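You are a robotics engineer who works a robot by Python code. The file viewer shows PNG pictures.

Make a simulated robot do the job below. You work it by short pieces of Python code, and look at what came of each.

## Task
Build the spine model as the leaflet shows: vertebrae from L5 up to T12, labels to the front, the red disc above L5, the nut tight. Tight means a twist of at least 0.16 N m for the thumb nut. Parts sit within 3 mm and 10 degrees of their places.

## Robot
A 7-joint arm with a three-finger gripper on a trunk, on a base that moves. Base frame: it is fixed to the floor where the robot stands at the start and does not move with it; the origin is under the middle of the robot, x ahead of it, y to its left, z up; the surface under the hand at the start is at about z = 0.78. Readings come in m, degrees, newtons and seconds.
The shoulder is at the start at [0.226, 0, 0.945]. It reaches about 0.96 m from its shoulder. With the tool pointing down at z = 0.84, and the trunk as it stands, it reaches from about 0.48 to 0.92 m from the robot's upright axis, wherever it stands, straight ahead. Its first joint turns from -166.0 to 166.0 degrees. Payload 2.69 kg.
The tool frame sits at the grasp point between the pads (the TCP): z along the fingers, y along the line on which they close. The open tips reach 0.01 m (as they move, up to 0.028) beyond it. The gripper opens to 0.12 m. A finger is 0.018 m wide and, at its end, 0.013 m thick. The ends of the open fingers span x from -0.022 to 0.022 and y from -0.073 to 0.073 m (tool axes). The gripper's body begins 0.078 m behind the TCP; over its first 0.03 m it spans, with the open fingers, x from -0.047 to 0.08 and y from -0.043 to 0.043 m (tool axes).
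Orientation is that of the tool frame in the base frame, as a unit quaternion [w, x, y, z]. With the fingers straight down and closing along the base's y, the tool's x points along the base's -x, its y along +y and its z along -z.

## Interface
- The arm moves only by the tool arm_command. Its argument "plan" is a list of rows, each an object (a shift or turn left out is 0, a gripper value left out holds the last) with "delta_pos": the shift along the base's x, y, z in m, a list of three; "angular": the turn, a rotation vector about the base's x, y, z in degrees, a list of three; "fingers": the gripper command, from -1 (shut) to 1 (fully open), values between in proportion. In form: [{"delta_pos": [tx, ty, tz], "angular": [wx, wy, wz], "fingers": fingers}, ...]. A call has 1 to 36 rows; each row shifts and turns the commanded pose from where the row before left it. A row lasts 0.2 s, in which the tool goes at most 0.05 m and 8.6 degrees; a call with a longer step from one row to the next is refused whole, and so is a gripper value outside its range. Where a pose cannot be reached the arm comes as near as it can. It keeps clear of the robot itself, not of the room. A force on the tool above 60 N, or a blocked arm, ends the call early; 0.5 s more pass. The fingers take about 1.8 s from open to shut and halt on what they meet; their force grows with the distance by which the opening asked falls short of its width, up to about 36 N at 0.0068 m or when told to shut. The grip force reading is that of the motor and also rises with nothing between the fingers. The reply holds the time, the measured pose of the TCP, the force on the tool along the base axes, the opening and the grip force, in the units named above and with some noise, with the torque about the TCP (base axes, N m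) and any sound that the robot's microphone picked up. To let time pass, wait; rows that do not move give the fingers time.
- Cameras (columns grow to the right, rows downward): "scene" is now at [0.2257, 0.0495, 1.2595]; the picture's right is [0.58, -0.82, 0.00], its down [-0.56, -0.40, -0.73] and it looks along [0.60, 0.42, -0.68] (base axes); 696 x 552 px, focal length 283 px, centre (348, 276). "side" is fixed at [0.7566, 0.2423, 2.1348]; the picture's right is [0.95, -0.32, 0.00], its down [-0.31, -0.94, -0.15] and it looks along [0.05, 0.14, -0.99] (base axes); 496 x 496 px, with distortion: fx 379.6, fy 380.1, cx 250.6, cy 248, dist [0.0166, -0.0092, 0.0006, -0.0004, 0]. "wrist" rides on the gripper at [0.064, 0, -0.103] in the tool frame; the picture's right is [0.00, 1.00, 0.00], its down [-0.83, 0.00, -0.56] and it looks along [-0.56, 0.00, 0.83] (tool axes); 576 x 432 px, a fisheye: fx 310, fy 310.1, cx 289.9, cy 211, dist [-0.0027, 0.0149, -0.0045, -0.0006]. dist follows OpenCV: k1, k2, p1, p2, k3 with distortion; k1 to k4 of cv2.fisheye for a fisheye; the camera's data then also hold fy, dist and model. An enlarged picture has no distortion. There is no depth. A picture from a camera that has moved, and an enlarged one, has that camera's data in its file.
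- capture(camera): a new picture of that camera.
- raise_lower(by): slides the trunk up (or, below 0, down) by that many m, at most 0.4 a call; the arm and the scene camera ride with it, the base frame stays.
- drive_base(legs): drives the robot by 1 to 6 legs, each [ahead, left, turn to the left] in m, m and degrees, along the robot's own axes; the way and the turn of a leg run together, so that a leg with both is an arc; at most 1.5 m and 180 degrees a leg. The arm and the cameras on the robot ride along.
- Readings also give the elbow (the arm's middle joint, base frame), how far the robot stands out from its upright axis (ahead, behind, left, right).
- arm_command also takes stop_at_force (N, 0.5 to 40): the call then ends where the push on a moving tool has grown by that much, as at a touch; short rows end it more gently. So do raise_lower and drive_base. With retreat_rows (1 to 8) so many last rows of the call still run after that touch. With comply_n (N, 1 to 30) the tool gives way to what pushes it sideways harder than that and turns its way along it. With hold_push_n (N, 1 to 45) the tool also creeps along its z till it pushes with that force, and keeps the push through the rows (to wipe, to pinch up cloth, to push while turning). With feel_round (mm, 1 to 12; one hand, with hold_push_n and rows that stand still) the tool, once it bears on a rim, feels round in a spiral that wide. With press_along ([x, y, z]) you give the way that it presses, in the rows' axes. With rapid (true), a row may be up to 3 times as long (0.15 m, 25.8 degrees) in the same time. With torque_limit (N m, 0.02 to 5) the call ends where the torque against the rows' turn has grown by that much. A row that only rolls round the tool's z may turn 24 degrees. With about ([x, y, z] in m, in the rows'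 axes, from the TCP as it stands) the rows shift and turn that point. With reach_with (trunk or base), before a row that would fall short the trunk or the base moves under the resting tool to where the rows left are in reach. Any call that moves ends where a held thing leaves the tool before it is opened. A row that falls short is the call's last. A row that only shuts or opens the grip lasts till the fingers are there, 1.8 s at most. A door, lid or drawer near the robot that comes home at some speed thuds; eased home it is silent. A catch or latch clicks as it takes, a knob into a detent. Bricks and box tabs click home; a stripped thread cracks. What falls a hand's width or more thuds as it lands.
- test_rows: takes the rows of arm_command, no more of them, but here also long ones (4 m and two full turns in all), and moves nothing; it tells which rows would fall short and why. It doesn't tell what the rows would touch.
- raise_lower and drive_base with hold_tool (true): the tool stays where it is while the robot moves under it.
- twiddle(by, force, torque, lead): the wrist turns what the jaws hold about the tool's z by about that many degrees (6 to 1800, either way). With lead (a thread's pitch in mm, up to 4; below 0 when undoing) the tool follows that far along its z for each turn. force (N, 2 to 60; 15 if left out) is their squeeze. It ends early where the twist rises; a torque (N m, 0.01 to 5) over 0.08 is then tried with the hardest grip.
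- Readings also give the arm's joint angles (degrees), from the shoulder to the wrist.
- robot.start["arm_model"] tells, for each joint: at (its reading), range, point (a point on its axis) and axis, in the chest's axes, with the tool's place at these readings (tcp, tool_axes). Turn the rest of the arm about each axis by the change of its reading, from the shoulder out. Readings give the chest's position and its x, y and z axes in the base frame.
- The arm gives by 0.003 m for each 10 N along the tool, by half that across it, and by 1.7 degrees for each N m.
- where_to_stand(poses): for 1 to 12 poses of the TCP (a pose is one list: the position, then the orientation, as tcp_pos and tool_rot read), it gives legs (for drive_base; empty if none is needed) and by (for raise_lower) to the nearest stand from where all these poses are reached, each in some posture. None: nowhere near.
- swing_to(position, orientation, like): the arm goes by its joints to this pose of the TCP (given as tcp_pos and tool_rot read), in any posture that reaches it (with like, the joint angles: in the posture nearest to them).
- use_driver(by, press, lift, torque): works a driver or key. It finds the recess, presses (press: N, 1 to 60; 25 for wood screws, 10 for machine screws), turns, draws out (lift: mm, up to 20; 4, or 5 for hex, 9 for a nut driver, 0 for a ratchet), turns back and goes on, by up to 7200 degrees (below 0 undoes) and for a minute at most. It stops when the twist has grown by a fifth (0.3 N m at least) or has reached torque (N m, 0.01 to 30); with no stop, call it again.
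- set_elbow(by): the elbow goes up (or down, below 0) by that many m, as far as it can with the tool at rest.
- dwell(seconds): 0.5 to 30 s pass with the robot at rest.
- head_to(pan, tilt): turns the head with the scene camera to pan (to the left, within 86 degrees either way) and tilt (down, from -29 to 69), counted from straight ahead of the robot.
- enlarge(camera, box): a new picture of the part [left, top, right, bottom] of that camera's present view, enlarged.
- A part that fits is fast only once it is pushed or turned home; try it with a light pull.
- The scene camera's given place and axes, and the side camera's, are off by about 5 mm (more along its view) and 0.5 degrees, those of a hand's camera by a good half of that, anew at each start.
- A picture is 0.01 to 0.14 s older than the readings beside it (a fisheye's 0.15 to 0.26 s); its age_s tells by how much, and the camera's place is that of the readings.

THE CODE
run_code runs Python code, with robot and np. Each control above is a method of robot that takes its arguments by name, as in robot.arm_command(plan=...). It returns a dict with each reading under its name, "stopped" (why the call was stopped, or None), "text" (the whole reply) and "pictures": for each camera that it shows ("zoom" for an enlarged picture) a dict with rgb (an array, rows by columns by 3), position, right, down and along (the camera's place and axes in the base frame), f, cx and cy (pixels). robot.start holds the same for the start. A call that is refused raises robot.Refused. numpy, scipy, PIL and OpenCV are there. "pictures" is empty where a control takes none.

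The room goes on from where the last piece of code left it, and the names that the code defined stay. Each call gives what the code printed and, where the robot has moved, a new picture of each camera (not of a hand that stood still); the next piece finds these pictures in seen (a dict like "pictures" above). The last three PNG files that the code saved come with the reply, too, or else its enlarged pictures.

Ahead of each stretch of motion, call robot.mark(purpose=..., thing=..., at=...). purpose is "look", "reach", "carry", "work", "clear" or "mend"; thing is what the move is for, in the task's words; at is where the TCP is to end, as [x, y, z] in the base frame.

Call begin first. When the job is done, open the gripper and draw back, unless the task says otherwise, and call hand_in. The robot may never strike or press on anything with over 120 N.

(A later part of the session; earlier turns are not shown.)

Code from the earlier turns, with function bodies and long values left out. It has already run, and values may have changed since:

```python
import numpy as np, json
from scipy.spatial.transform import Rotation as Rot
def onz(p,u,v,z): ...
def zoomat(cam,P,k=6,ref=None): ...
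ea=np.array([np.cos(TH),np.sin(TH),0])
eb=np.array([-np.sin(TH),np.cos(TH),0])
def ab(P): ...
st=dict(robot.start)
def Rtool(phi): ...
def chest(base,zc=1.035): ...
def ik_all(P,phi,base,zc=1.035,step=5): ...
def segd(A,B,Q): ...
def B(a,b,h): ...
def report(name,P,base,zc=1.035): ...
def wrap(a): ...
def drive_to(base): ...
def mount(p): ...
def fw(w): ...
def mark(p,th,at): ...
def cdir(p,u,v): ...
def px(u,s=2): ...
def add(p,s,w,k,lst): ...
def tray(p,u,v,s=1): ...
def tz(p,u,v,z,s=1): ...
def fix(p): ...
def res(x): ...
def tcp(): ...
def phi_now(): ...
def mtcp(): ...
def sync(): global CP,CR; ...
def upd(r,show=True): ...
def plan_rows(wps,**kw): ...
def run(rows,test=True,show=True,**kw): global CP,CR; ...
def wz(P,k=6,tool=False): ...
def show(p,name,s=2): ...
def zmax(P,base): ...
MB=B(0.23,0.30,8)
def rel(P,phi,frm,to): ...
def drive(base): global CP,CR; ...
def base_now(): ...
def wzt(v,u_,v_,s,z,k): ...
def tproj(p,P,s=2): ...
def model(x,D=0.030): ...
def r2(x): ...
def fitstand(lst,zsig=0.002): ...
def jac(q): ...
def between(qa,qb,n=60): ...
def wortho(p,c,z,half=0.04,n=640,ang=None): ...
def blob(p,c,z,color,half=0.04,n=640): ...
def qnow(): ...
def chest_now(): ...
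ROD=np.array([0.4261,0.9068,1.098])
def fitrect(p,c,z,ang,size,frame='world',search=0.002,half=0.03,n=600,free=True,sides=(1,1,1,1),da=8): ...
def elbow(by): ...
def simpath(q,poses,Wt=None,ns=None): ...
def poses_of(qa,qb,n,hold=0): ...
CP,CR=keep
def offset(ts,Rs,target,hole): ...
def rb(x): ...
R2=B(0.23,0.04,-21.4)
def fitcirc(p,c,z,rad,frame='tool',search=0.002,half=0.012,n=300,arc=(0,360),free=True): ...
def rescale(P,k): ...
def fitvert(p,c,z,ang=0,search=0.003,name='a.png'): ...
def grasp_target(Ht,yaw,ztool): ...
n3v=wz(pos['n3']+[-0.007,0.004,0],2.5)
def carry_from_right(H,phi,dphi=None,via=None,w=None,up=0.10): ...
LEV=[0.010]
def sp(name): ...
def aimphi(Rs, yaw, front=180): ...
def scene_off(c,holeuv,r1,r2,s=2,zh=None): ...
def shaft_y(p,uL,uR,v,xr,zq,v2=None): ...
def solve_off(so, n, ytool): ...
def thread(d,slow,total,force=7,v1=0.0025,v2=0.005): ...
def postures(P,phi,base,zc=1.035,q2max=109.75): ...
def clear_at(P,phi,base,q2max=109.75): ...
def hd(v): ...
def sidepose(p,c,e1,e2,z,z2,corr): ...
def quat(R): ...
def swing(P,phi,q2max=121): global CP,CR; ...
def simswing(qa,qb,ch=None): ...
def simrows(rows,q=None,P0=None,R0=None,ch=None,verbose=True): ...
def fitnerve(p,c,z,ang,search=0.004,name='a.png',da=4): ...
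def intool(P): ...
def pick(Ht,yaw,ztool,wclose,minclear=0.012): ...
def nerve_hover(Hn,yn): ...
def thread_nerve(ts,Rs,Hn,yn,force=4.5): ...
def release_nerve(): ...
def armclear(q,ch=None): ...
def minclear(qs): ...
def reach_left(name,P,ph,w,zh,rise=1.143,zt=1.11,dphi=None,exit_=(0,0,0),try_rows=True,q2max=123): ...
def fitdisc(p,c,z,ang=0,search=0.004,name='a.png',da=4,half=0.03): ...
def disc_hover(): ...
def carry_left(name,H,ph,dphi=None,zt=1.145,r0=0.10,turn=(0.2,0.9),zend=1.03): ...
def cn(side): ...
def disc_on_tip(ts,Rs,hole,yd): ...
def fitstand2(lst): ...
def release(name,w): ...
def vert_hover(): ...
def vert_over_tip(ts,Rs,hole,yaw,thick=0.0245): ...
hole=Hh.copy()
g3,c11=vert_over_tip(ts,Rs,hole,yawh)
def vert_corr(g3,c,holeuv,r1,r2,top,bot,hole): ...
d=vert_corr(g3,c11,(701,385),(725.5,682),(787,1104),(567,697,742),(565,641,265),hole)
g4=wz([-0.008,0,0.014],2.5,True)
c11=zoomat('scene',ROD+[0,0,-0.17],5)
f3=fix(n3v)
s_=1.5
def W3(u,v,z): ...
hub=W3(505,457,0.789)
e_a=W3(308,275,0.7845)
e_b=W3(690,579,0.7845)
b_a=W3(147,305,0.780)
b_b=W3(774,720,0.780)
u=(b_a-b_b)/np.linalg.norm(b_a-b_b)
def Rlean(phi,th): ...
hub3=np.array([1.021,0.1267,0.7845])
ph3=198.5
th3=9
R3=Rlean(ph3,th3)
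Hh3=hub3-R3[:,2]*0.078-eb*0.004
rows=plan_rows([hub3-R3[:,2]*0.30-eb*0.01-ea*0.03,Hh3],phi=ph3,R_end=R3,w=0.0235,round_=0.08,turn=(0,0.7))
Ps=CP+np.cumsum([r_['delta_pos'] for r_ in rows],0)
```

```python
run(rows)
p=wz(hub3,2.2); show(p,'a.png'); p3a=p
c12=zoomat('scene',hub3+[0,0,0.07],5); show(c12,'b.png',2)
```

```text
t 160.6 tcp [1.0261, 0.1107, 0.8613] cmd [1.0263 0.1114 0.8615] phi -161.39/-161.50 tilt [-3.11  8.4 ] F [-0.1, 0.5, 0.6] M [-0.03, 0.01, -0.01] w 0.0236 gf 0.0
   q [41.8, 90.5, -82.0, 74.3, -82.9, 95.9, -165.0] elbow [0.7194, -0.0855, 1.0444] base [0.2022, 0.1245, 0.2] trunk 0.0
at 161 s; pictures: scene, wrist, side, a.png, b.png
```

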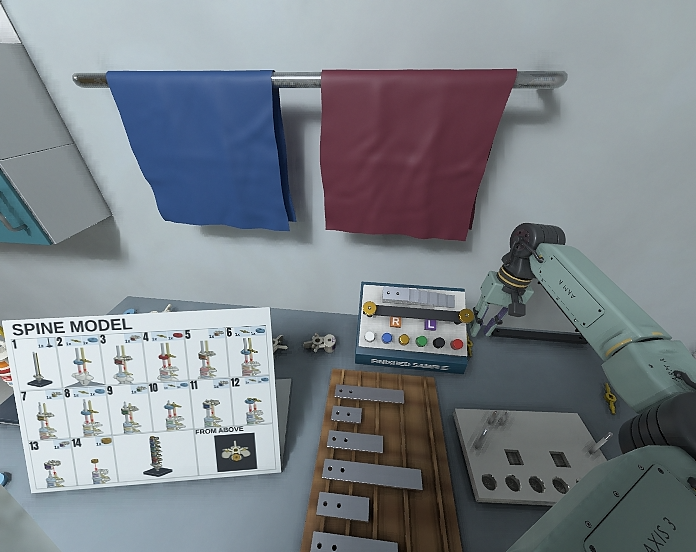

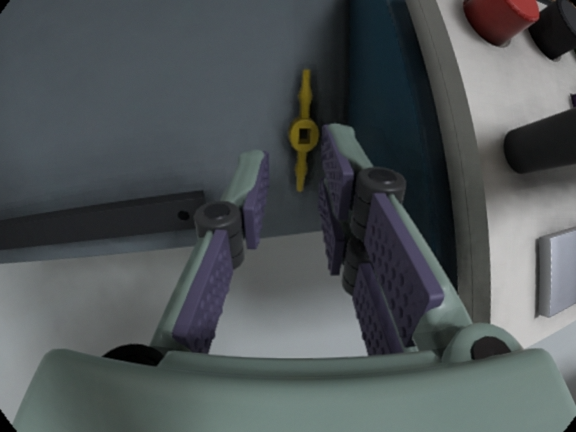

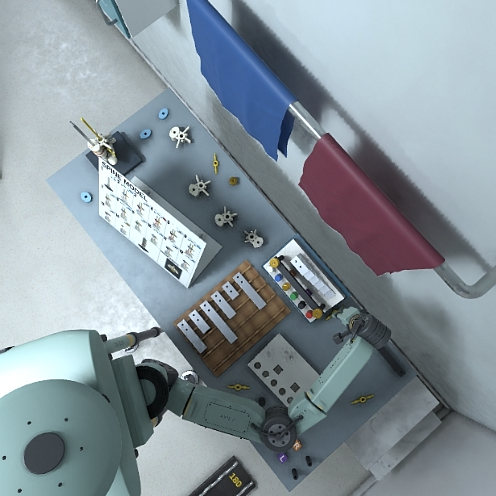

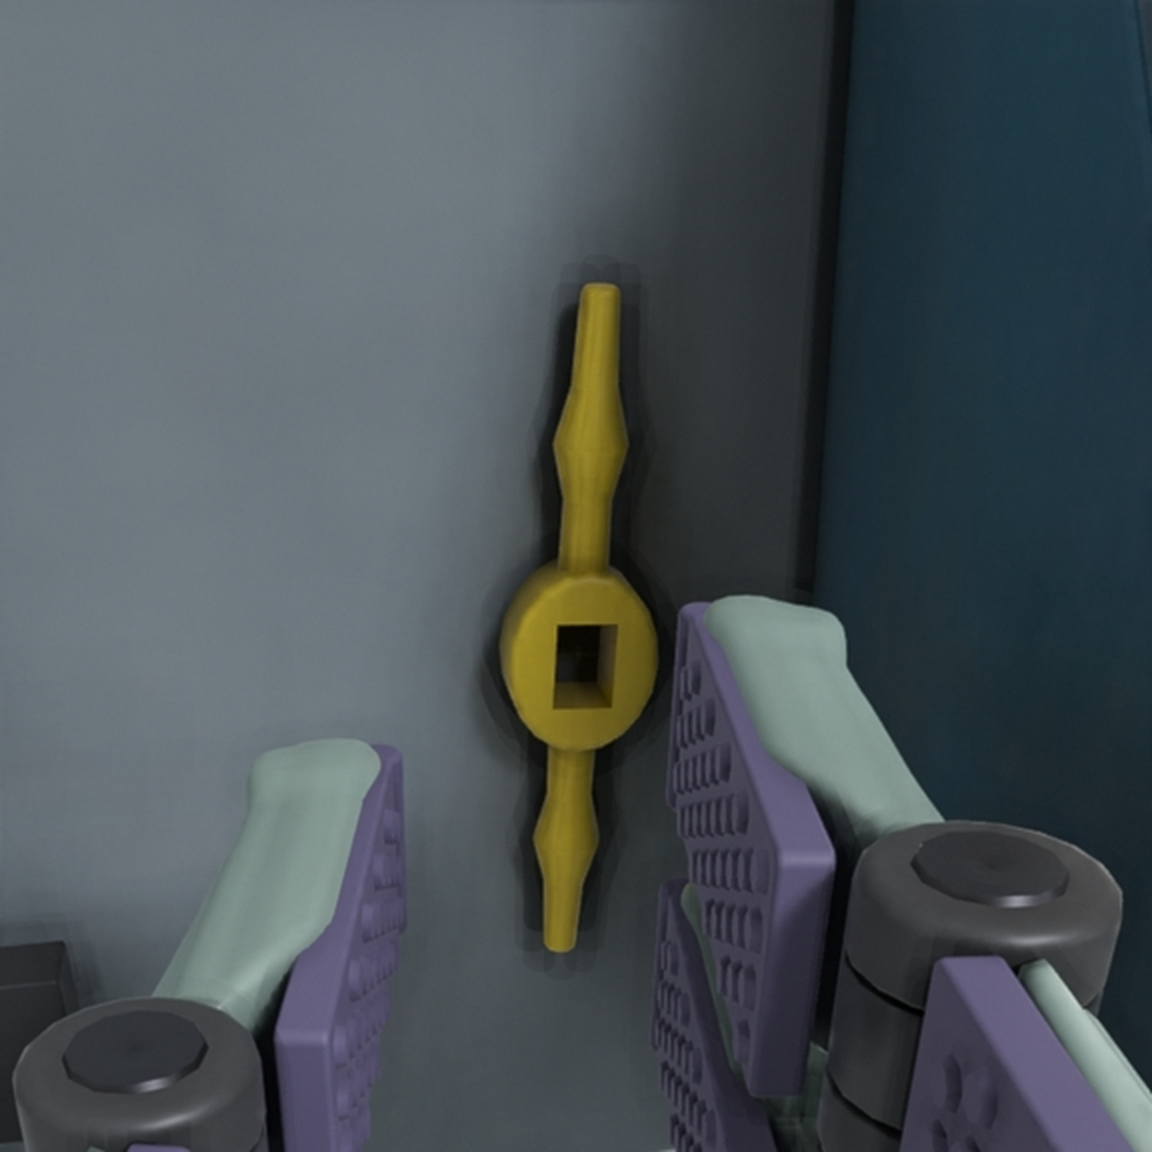

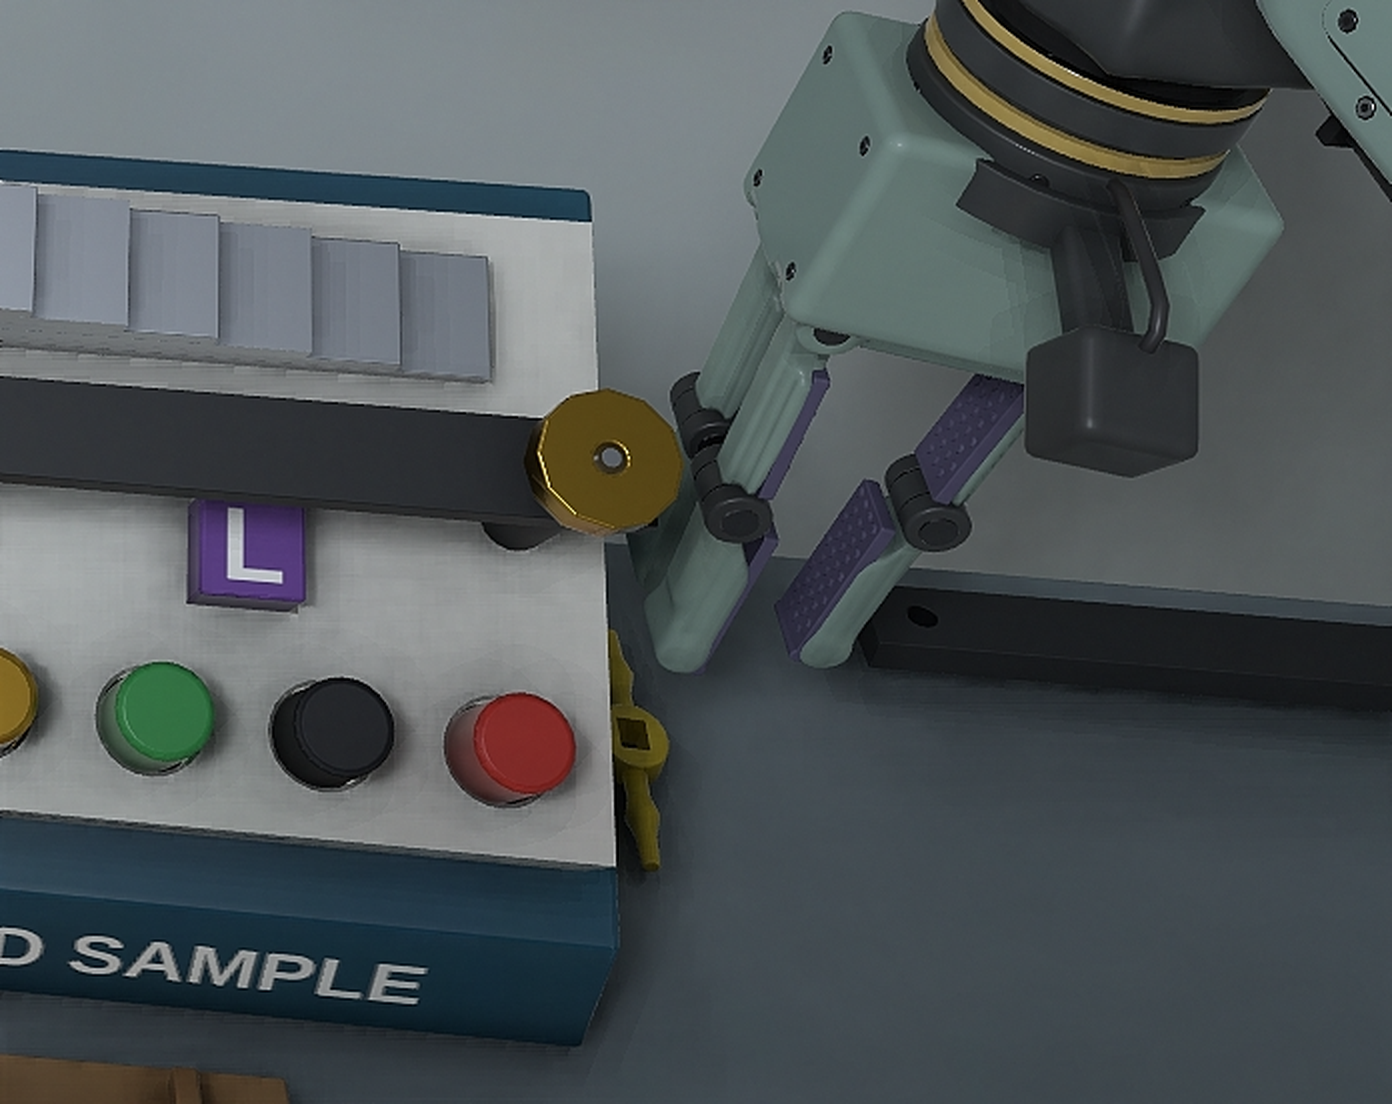

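```python
f=fix(p3a)
def W(u,v,z): return onz(f,px(u),px(v),z)
for z in(0.783,0.7845,0.786): print(z,np.linalg.norm(W(600,284,z)-W(559,951,z)))
hub=np.mean([W(u,v,0.789) for u,v in[(557,625),(618,624),(612,708),(554,708)]],0); an=hd(W(600,284,0.7845)-W(559,951,0.7845))
ba=W(854,5,0.780); bb=W(815,590,0.780); print(hub,ab(hub),an,ab(ba),ab(bb))
bp=(ab(ba)[1]+ab(bb)[1])/2
for th,w in((9,0.0235),(8,0.0235)):
    R=Rlean(198.5,th); G=np.r_[hub[:2],0.7845]-R[:,2]*0.028+R[:,0]*0.001
    for nm,pt in dict(tip=[0.022,w/2+0.013,0.024],knuckle=[0.024,w/2+0.0213,-0.022],body=[0.027,0.043,-0.080],near=[0,w/2,0.028],far=[0,-w/2-0.013,0.028]).items():
        q=G+R@np.array(pt); print(th,nm,'gap %.1f z %.4f'%((bp-ab(q)[1])*1000,q[2]))
```

```text
0.783 0.08198235097332979
0.7845 0.0812977492982962
0.786 0.08061314762326229
[1.0215 0.1288 0.789 ] [ 0.9981 -0.2528  0.789 ] -163.3158722481738 [ 0.9347 -0.222   0.78  ] [ 0.9947 -0.2221  0.78  ]
9 tip gap 5.8 z 0.7923
9 knuckle gap 4.7 z 0.8391
9 body gap 3.7 z 0.8979
9 near gap 19.1 z 0.7863
9 far gap 55.1 z 0.7806
8 tip gap 5.6 z 0.7919
8 knuckle gap 3.7 z 0.8386
8 body gap 1.8 z 0.8974
8 near gap 19.0 z 0.7861
8 far gap 55.1 z 0.7811
at 161 s; pictures: none, as the robot has not moved
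```

```python
hubm=np.r_[hub[:2],0.7853]
G=hubm-R3[:,2]*0.028+R3[:,0]*0.001-eb*0.0005
rows=plan_rows([G-R3[:,2]*0.035,G],R_end=R3,vmax=0.005,round_=0.01); print(len(rows)); simrows(rows)
r=run(rows,stop_at_force=4)
p=wz([0,0,0.025],2.2,True); show(p,'a.png'); p3b=p
```

```text
14
 sim n=14 leaf {'up': 0.317, 'el': 0.463, 'fo': 0.457, 'hand': 0.442, 'cam': 0.443, 'fin': 0.448} rods {'el': 0.982, 'fo': 0.969, 'cam': 0.952} q [  42.   89.  -87.   77.  -83.   90. -164.] miss 0.0000
t 163.6 tcp [1.0237, 0.124, 0.8126] cmd [1.0222 0.1239 0.813 ] phi -161.39/-161.50 tilt [-3.11  8.4 ] F [0.9, 0.3, 0.9] M [-0.03, -0.02, -0.03] w 0.0236 gf 0.1
   q [41.6, 87.0, -84.8, 76.1, -85.5, 92.1, -163.8] elbow [0.7189, -0.0861, 1.0234] base [0.2022, 0.1245, 0.2] trunk 0.0
at 164 s; pictures: scene, wrist, side, a.png
```

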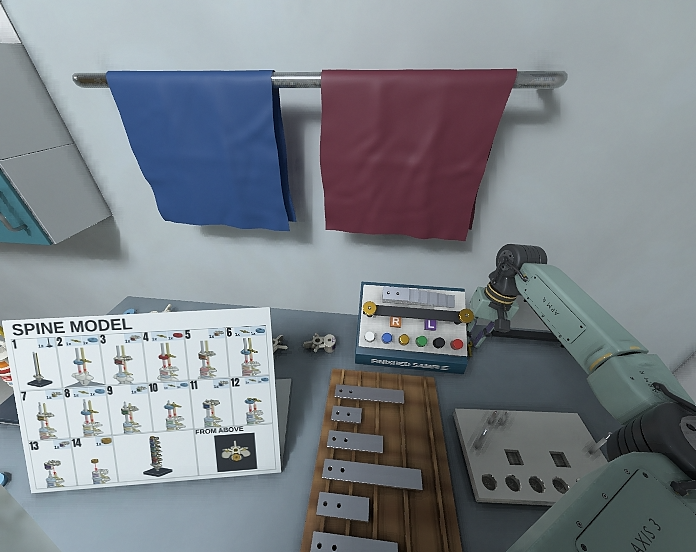

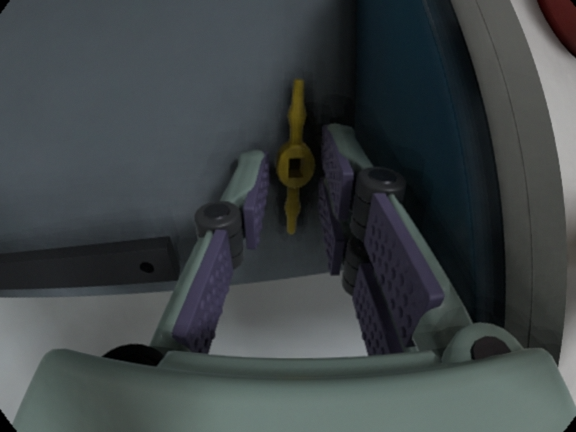

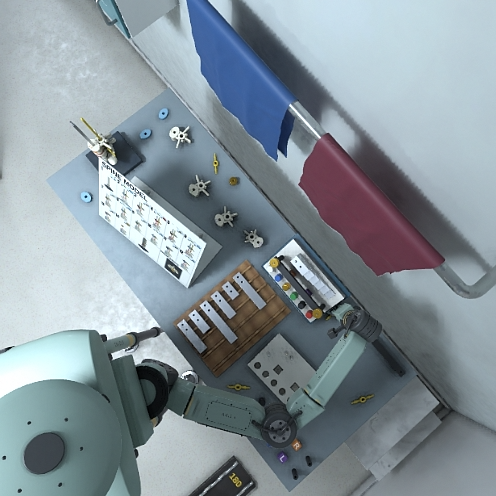

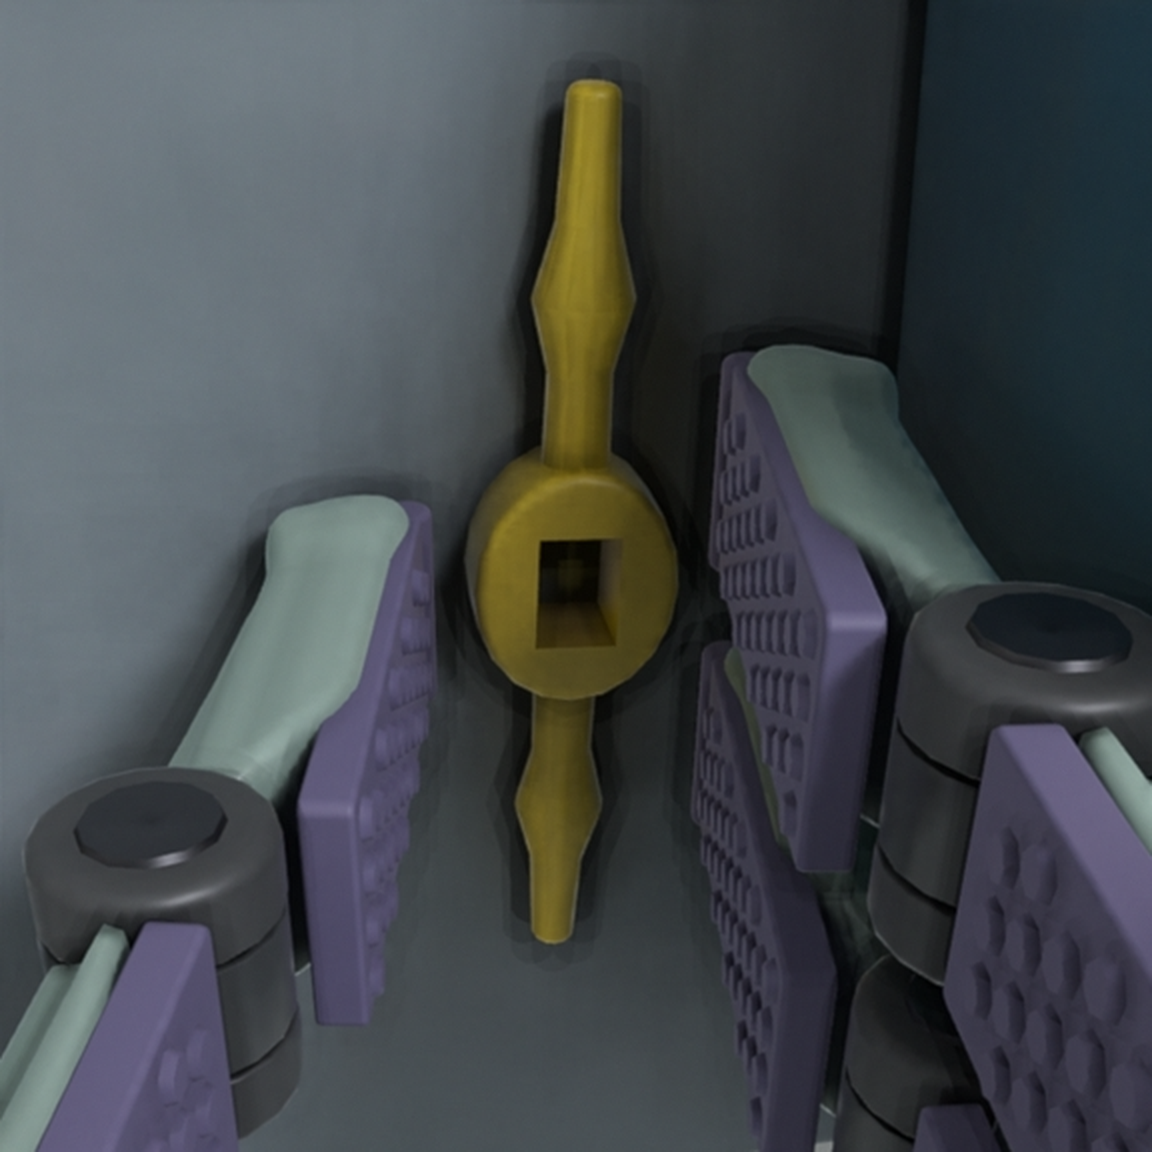

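```python
f=fix(p3b)
zs=np.array([0.783,0.7845,0.786]); Ls=[np.linalg.norm(W(593,81,z)-W(551,942,z)) for z in zs]; zarm=np.interp(-0.0809,-np.array(Ls),zs); print(Ls,zarm)
hubn=np.mean([W(u,v,zarm+0.0045) for u,v in[(540,541),(623,538),(616,645),(537,648)]],0); print(CR.T@(hubn-CP)*1000)
zend=zarm-0.0045+0.0292
w_=0.0235; dep=lambda th:(w_/2+0.013)*np.sin(np.radians(th))+0.028*np.cos(np.radians(th))
tip0=CP+CR[:,2]*0.028; dx=CR[:,0]*((CR.T@(hubn-CP))[0]+0.0005); rows=[]; Pp,Rp=CP.copy(),CR.copy(); z0=CP[2]; n=9
for i in range(1,n+1):
    t=i/n; te=t*t*(3-2*t)*0.5+t*0.5; th=9*(1-te)**1.25; R=Rlean(198.5-1.5*te,th)
    tip=tip0-eb*0.022*te+dx*min(1,3*t); Pn_=tip-R[:,2]*0.028
    Pn_[2]=z0-(dep(9)-dep(th))+te*(zend-(z0-dep(9)+dep(0)))
    rows.append({'delta_pos':[float(x) for x in Pn_-Pp],'angular':[float(x) for x in np.degrees(Rot.from_matrix(R@Rp.T).as_rotvec())]}); Pp,Rp=Pn_,R
print(Pp,ab(Pp)); simrows(rows)
r=run(rows,stop_at_force=5)
if not r['stopped']: run([{'fingers':fw(0.0135)}],test=False)
p=wz([0,0,0.022],2,True); Hn,yn,sc=fitnerve(p,[-0.0005,0],0.0205,0,search=0.0028,da=8)
```

```text
[np.float64(0.08166898141004131), np.float64(0.08073415033864909), np.float64(0.07979931926725642)] 0.7842338829445882
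[ 1.6411  0.6618 24.6281]
[1.0268 0.1069 0.8089] [ 0.995  -0.2751  0.8089]
 sim n=9 leaf {'up': 0.317, 'el': 0.458, 'fo': 0.442, 'hand': 0.432, 'cam': 0.441, 'fin': 0.449} rods {'el': 0.98, 'fo': 0.951, 'cam': 0.949} q [  41.   91.  -90.   78.  -89.   90. -160.] miss 0.0000
t 165.9 tcp [1.0282, 0.1066, 0.8078] cmd [1.0268 0.1069 0.8089] phi -163.09/-163.00 tilt [-0.19 -0.26] F [-0.6, 0.0, 0.0] M [-0.01, 0.01, 0.0] w 0.0236 gf 0.0
   q [41.4, 89.6, -88.3, 78.6, -90.8, 91.9, -159.5] elbow [0.7229, -0.0804, 1.0335] base [0.2022, 0.1244, 0.2] trunk 0.0
t 166.6 tcp [1.0282, 0.1065, 0.8078] cmd [1.0268 0.1069 0.8089] phi -163.09/-163.00 tilt [-0.19 -0.26] F [0.2, 1.2, -0.8] M [-0.02, -0.02, 0.05] w 0.017 gf 17.1
   q [41.3, 89.6, -88.3, 78.7, -90.8, 91.9, -159.5] elbow [0.7229, -0.0804, 1.0335] base [0.2022, 0.1244, 0.2] trunk 0.0
    {'mean force': [0.16, 0.08, 0.03]}
nerve hole [-0.6587 -0.0953 20.5   ] yaw 3.27 scale 0.9681
at 167 s; pictures: scene, wrist, side, a.png
```

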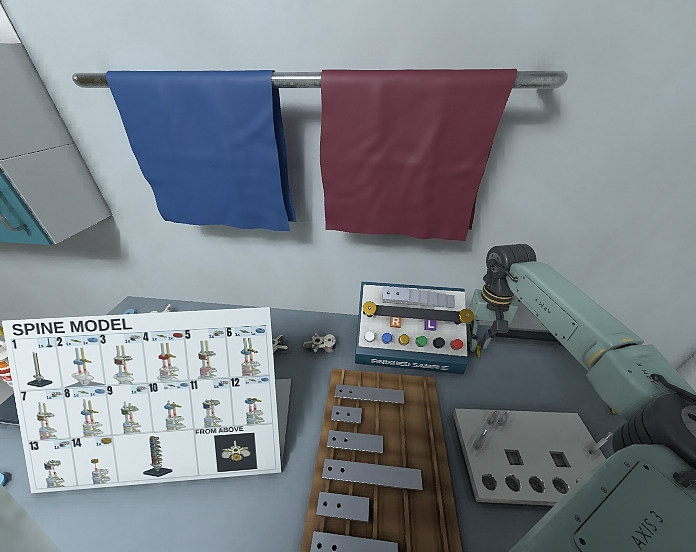

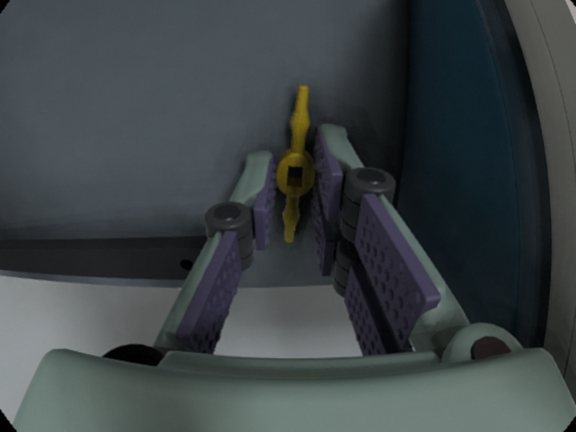

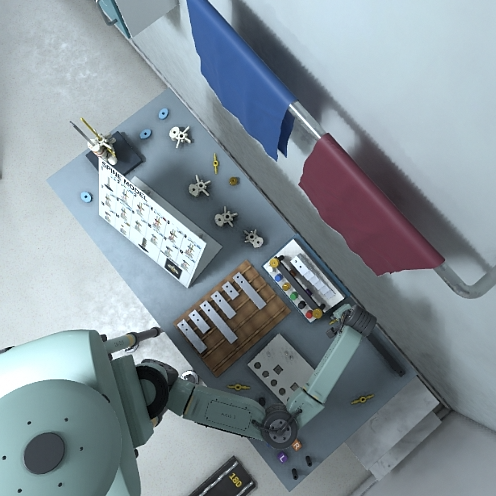

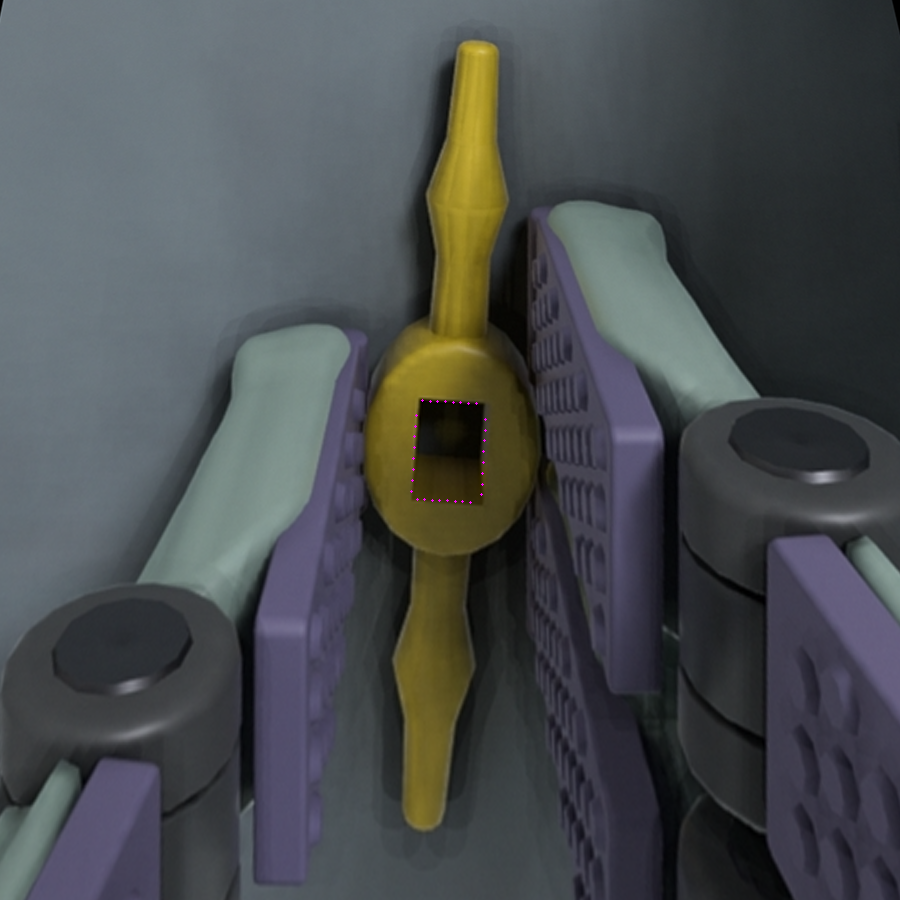

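```python
def carry_from_right(H,phi,dphi=None,via=None,w=None,up=(0,0,0.10),turn=(0.12,1),r=0.09):
    Pc,phc=rel(H,phi,base_now(),MB)
    if dphi is not None: d=wrap(phc-phi_now()); dphi=d+360*round((dphi-d)/360)
    wps=[CP+np.array(up)]+([via] if via is not None else [])+[Pc]
    rows=plan_rows(wps,phi=phc,dphi=dphi,turn=turn,round_=r,wmax=8.5,w=w,vmax=0.042); assert minclear(simrows(rows))>0.01
    run(rows); drive(MB)
H,ph=nerve_hover(Hn,4.0); H[2]=1.143
mark('carry','nerve',[H[0],H[1],1.092])
carry_from_right(H,ph,up=np.array([0,0,0.30])-eb*0.03-ea*0.02,turn=(0.3,1),r=0.10)
def look_nerve(y0):
    p=wz([0,0,0.022],2,True); out=fitnerve(p,[-0.0005,0],0.0205,y0,search=0.002,da=8,name='b.png')
    b2=wz([0.008,-0.018,0.08],3,True); show(b2,'a.png'); return (b2,)+out
b2,Hn,yn,sc=look_nerve(2)
```

```text
sim n=22 leaf {'up': 0.316, 'el': 0.335, 'fo': 0.294, 'hand': 0.148, 'cam': 0.211, 'fin': 0.066} rods {'el': 0.809, 'fo': 0.6, 'cam': 0.523} q [ 10. 123. -71.  85. -56. 108.   0.] miss 0.0000
t 171.6 tcp [0.7775, 0.4379, 1.1438] cmd [0.7747 0.4398 1.143 ] phi 85.54/85.74 tilt [0.26 0.4 ] F [1.0, 0.8, -0.3] M [0.02, -0.01, 0.0] w 0.017 gf 16.8
   q [10.6, 122.9, -70.5, 84.6, -57.1, 109.0, 0.1] elbow [0.7253, 0.1034, 1.2414] base [0.2022, 0.1244, 0.2] trunk 0.0
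t 174.0 tcp [0.4572, 0.9131, 1.1434] cmd [0.4572 0.9131 1.1434] phi 115.16/115.16 tilt [0.28 0.23] F [-0.4, 0.3, -0.7] M [-0.04, 0.0, -0.04] w 0.017 gf 16.6
   q [10.5, 123.0, -70.6, 84.6, -57.1, 109.1, 0.0] elbow [0.5697, 0.5999, 1.2431] base [0.1047, 0.36, 29.5] trunk 0.0
nerve hole [-0.8033  0.1866 20.5   ] yaw 6.56 scale 1.0171
at 174 s; pictures: scene, wrist, side, b.png, a.png
```

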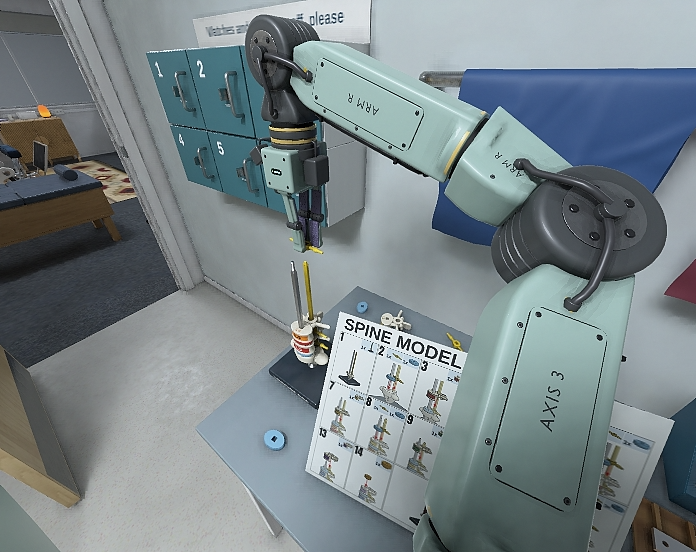

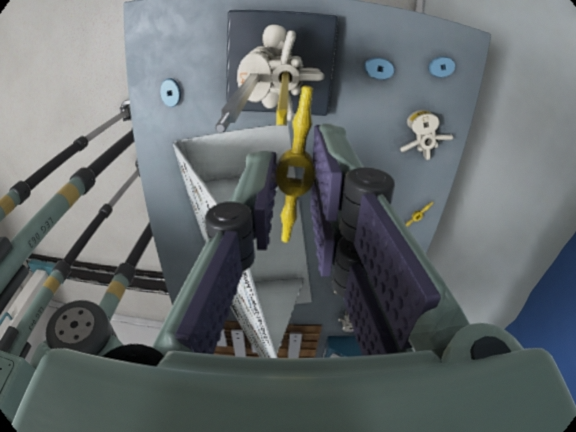

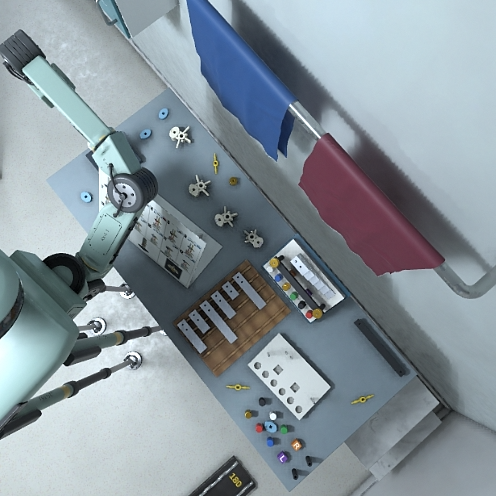

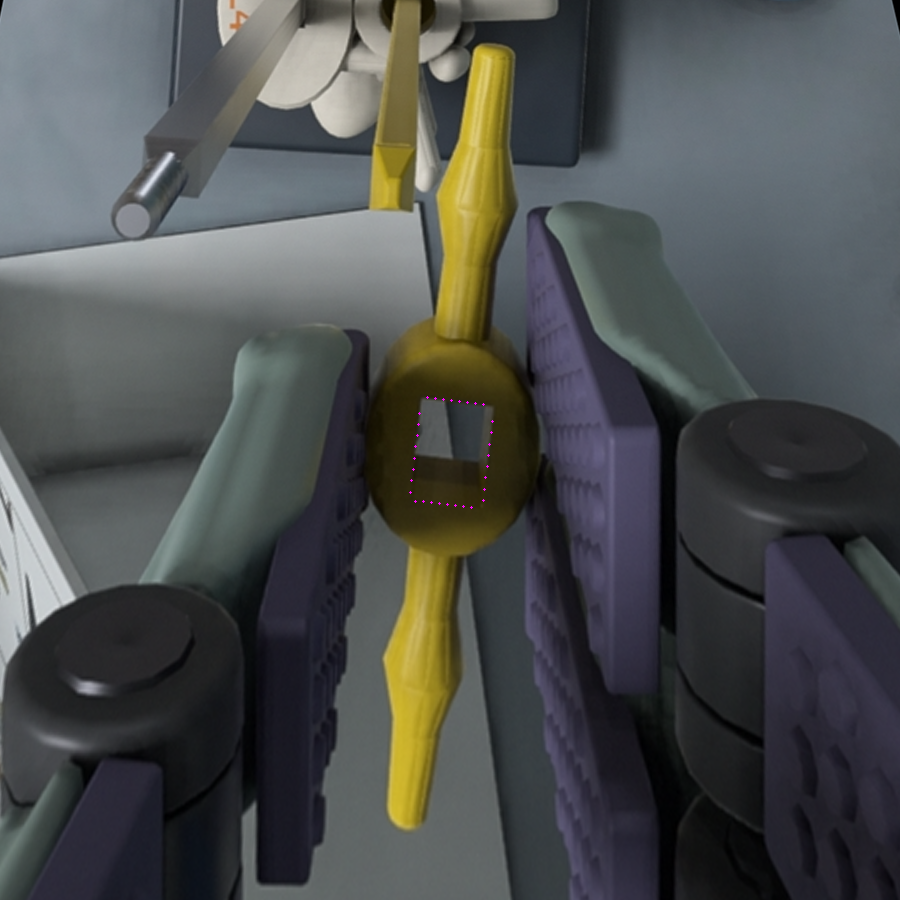

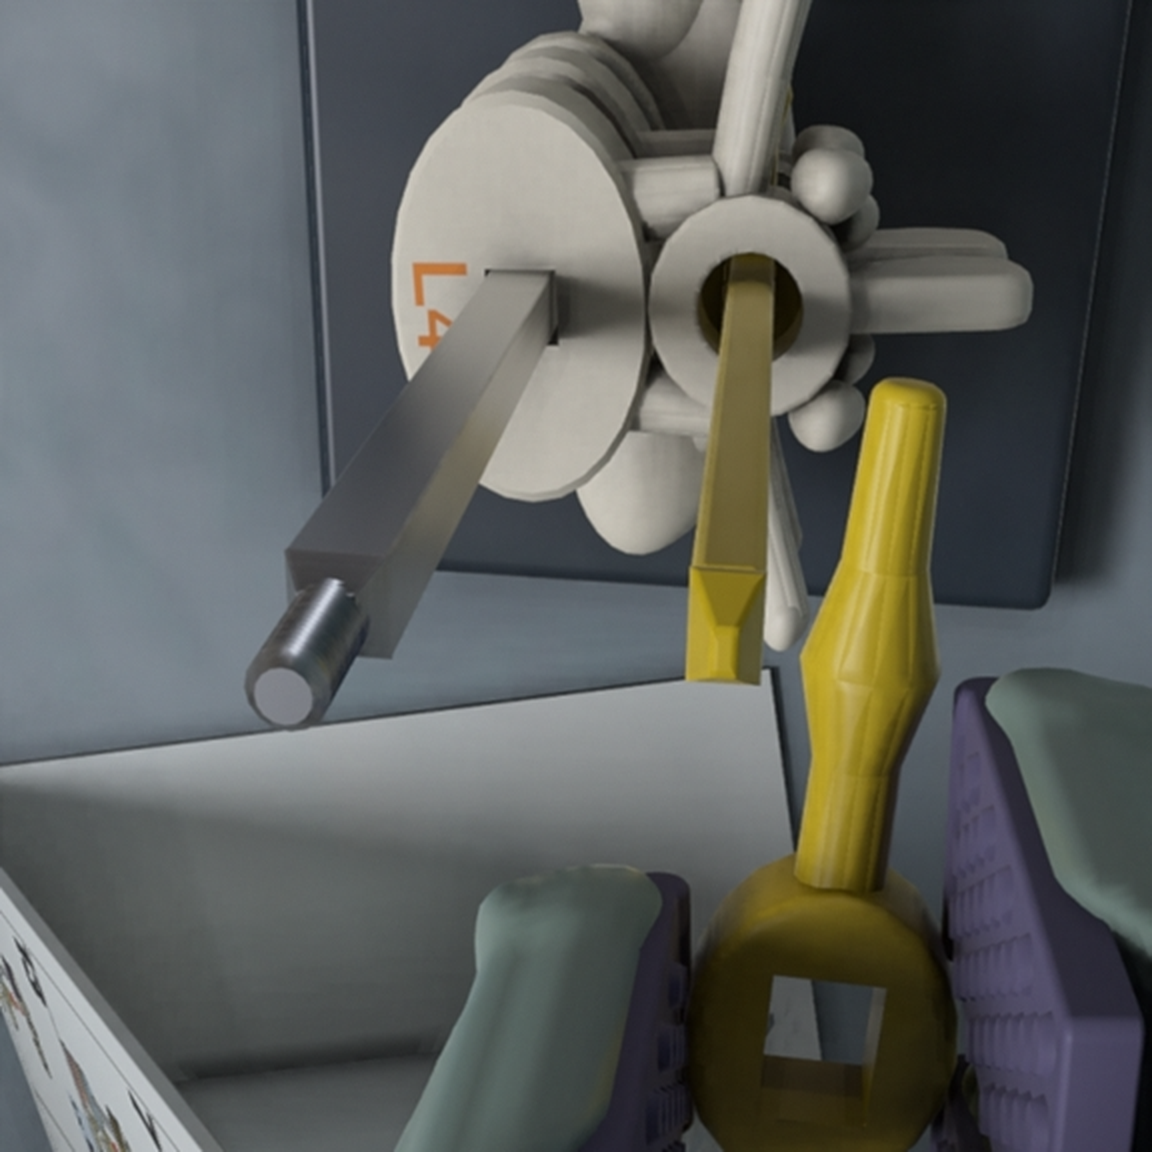

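```python
LEV[0]=0.069
ts,Rs=fitstand([(b2,'rsFL',285,549),(b2,'rsBL',387,556),(b2,'rsBR',391,658),(b2,'tip',282,697),(b2,'rtFL',491,272),(b2,'rtBL',549,275),(b2,'rtBR',551,339),(b2,'csFL',690,567),(b2,'csBL',765,571),(b2,'csBR',760,685),(b2,'csFR',686,680),(b2,'ctip',720,654)],zsig=0.001)
def nerve_over_tip(ts,Rs,Hn,yn):
    dW=offset(ts,Rs,'ctip',Hn); ph=aimphi(Rs,yn,90); P0=CP+dW; P0=P0+CR@Hn-Rtool(ph)@Hn; print('shift',dW*1000,'phi',ph)
    rows=plan_rows([P0+[0,0,0.028],P0+[0,0,0.0075]],phi=ph,vmax=0.005,round_=0.008,wmax=2.5,turn=(0,0.6))
    run(rows,test=False,stop_at_force=4)
    b=wz([0.0,-0.012,0.028],3.5,True); show(b,'a.png'); return b
b3=nerve_over_tip(ts,Rs,Hn,6.45)
```

```text
stand in tool [ 14.7111 -37.3325  44.3377] expected [  7.5216 -30.8273  45.4   ] rot deg [ 0.3678 -0.4817 -0.5759] res 0.89 sd [0.1296 0.0641 0.373 ]
shift [-12.0668   9.6415 -40.7491] phi 117.9837187107011
t 176.9 tcp [0.446, 0.9224, 1.1146] cmd [0.4451 0.9227 1.1146] phi 117.74/117.98 tilt [0.08 0.35] F [-0.1, -1.1, 0.1] M [-0.01, -0.01, -0.02] w 0.017 gf 17.3
   q [9.3, 120.9, -72.1, 87.9, -58.6, 106.2, 0.0] elbow [0.5779, 0.6029, 1.2313] base [0.1052, 0.3596, 29.4] trunk 0.0
   STOP stopped in row 11: the force on the tool changed by as much as was asked; the commanded pose now lies on the row's line, as far along as the tool got
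at 177 s; pictures: scene, wrist, side, a.png
```

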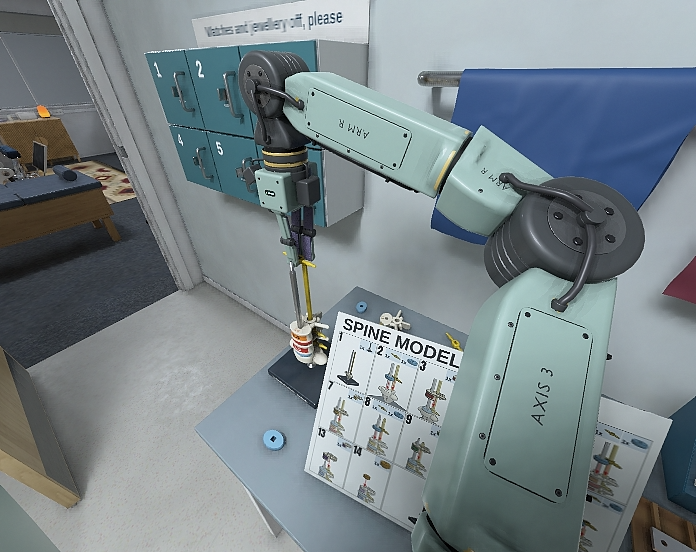

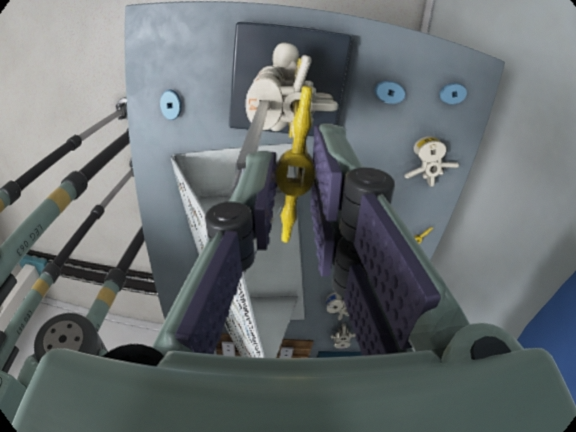

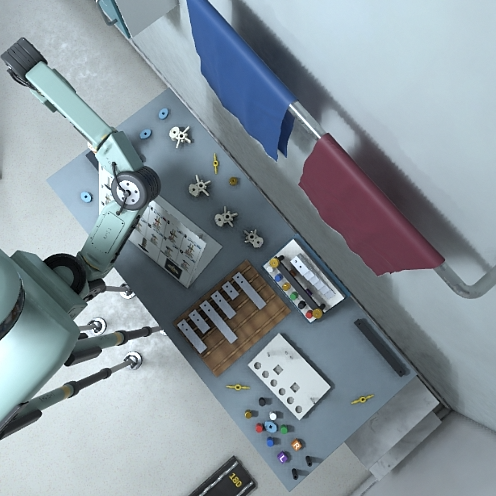

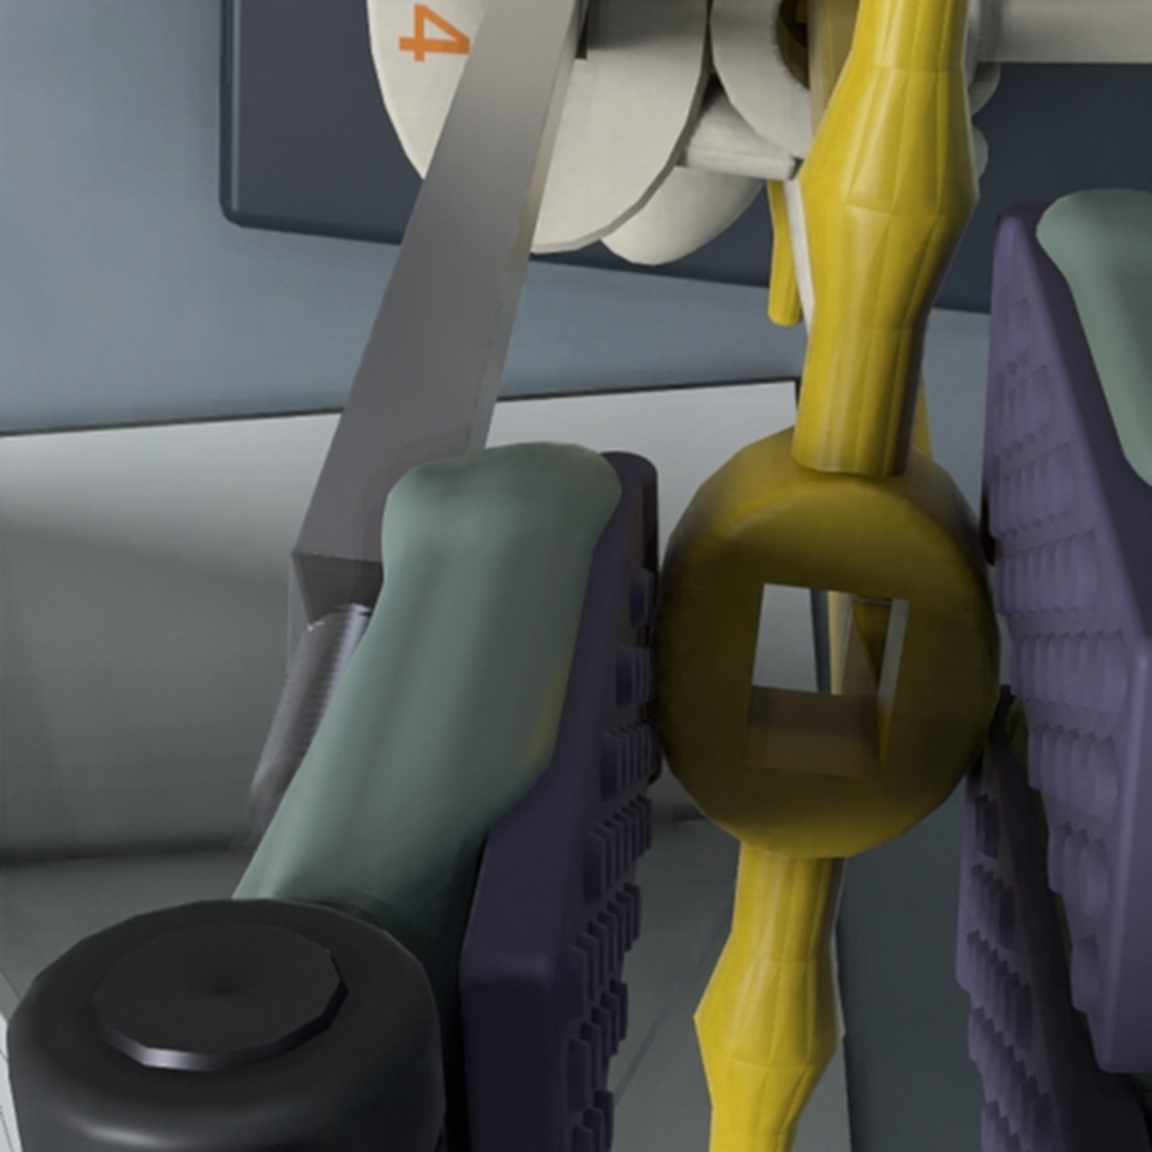

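```python
def settle(): return upd(robot.dwell(seconds=0.5),False)
settle(); print(st['wrist_force'],st['tcp_pos'])
b3=wz([0.0,-0.012,0.06],2.6,True); show(b3,'a.png')
p=wz([0,0,0.022],2,True); Hn,yn,sc=fitnerve(p,[-0.0005,0],0.0205,6,search=0.002,da=4,name='b.png')
c11=zoomat('scene',ROD+[0.02,0,0.0],6); show(c11,'c.png',1.5)
```

```text
[-0.5, 0.3, 0.0] [0.4455, 0.9208, 1.1143]
nerve hole [-0.7982  0.161  20.5   ] yaw 6.60 scale 1.0175
at 177 s; pictures: scene, wrist, side, a.png, b.png, c.png
```

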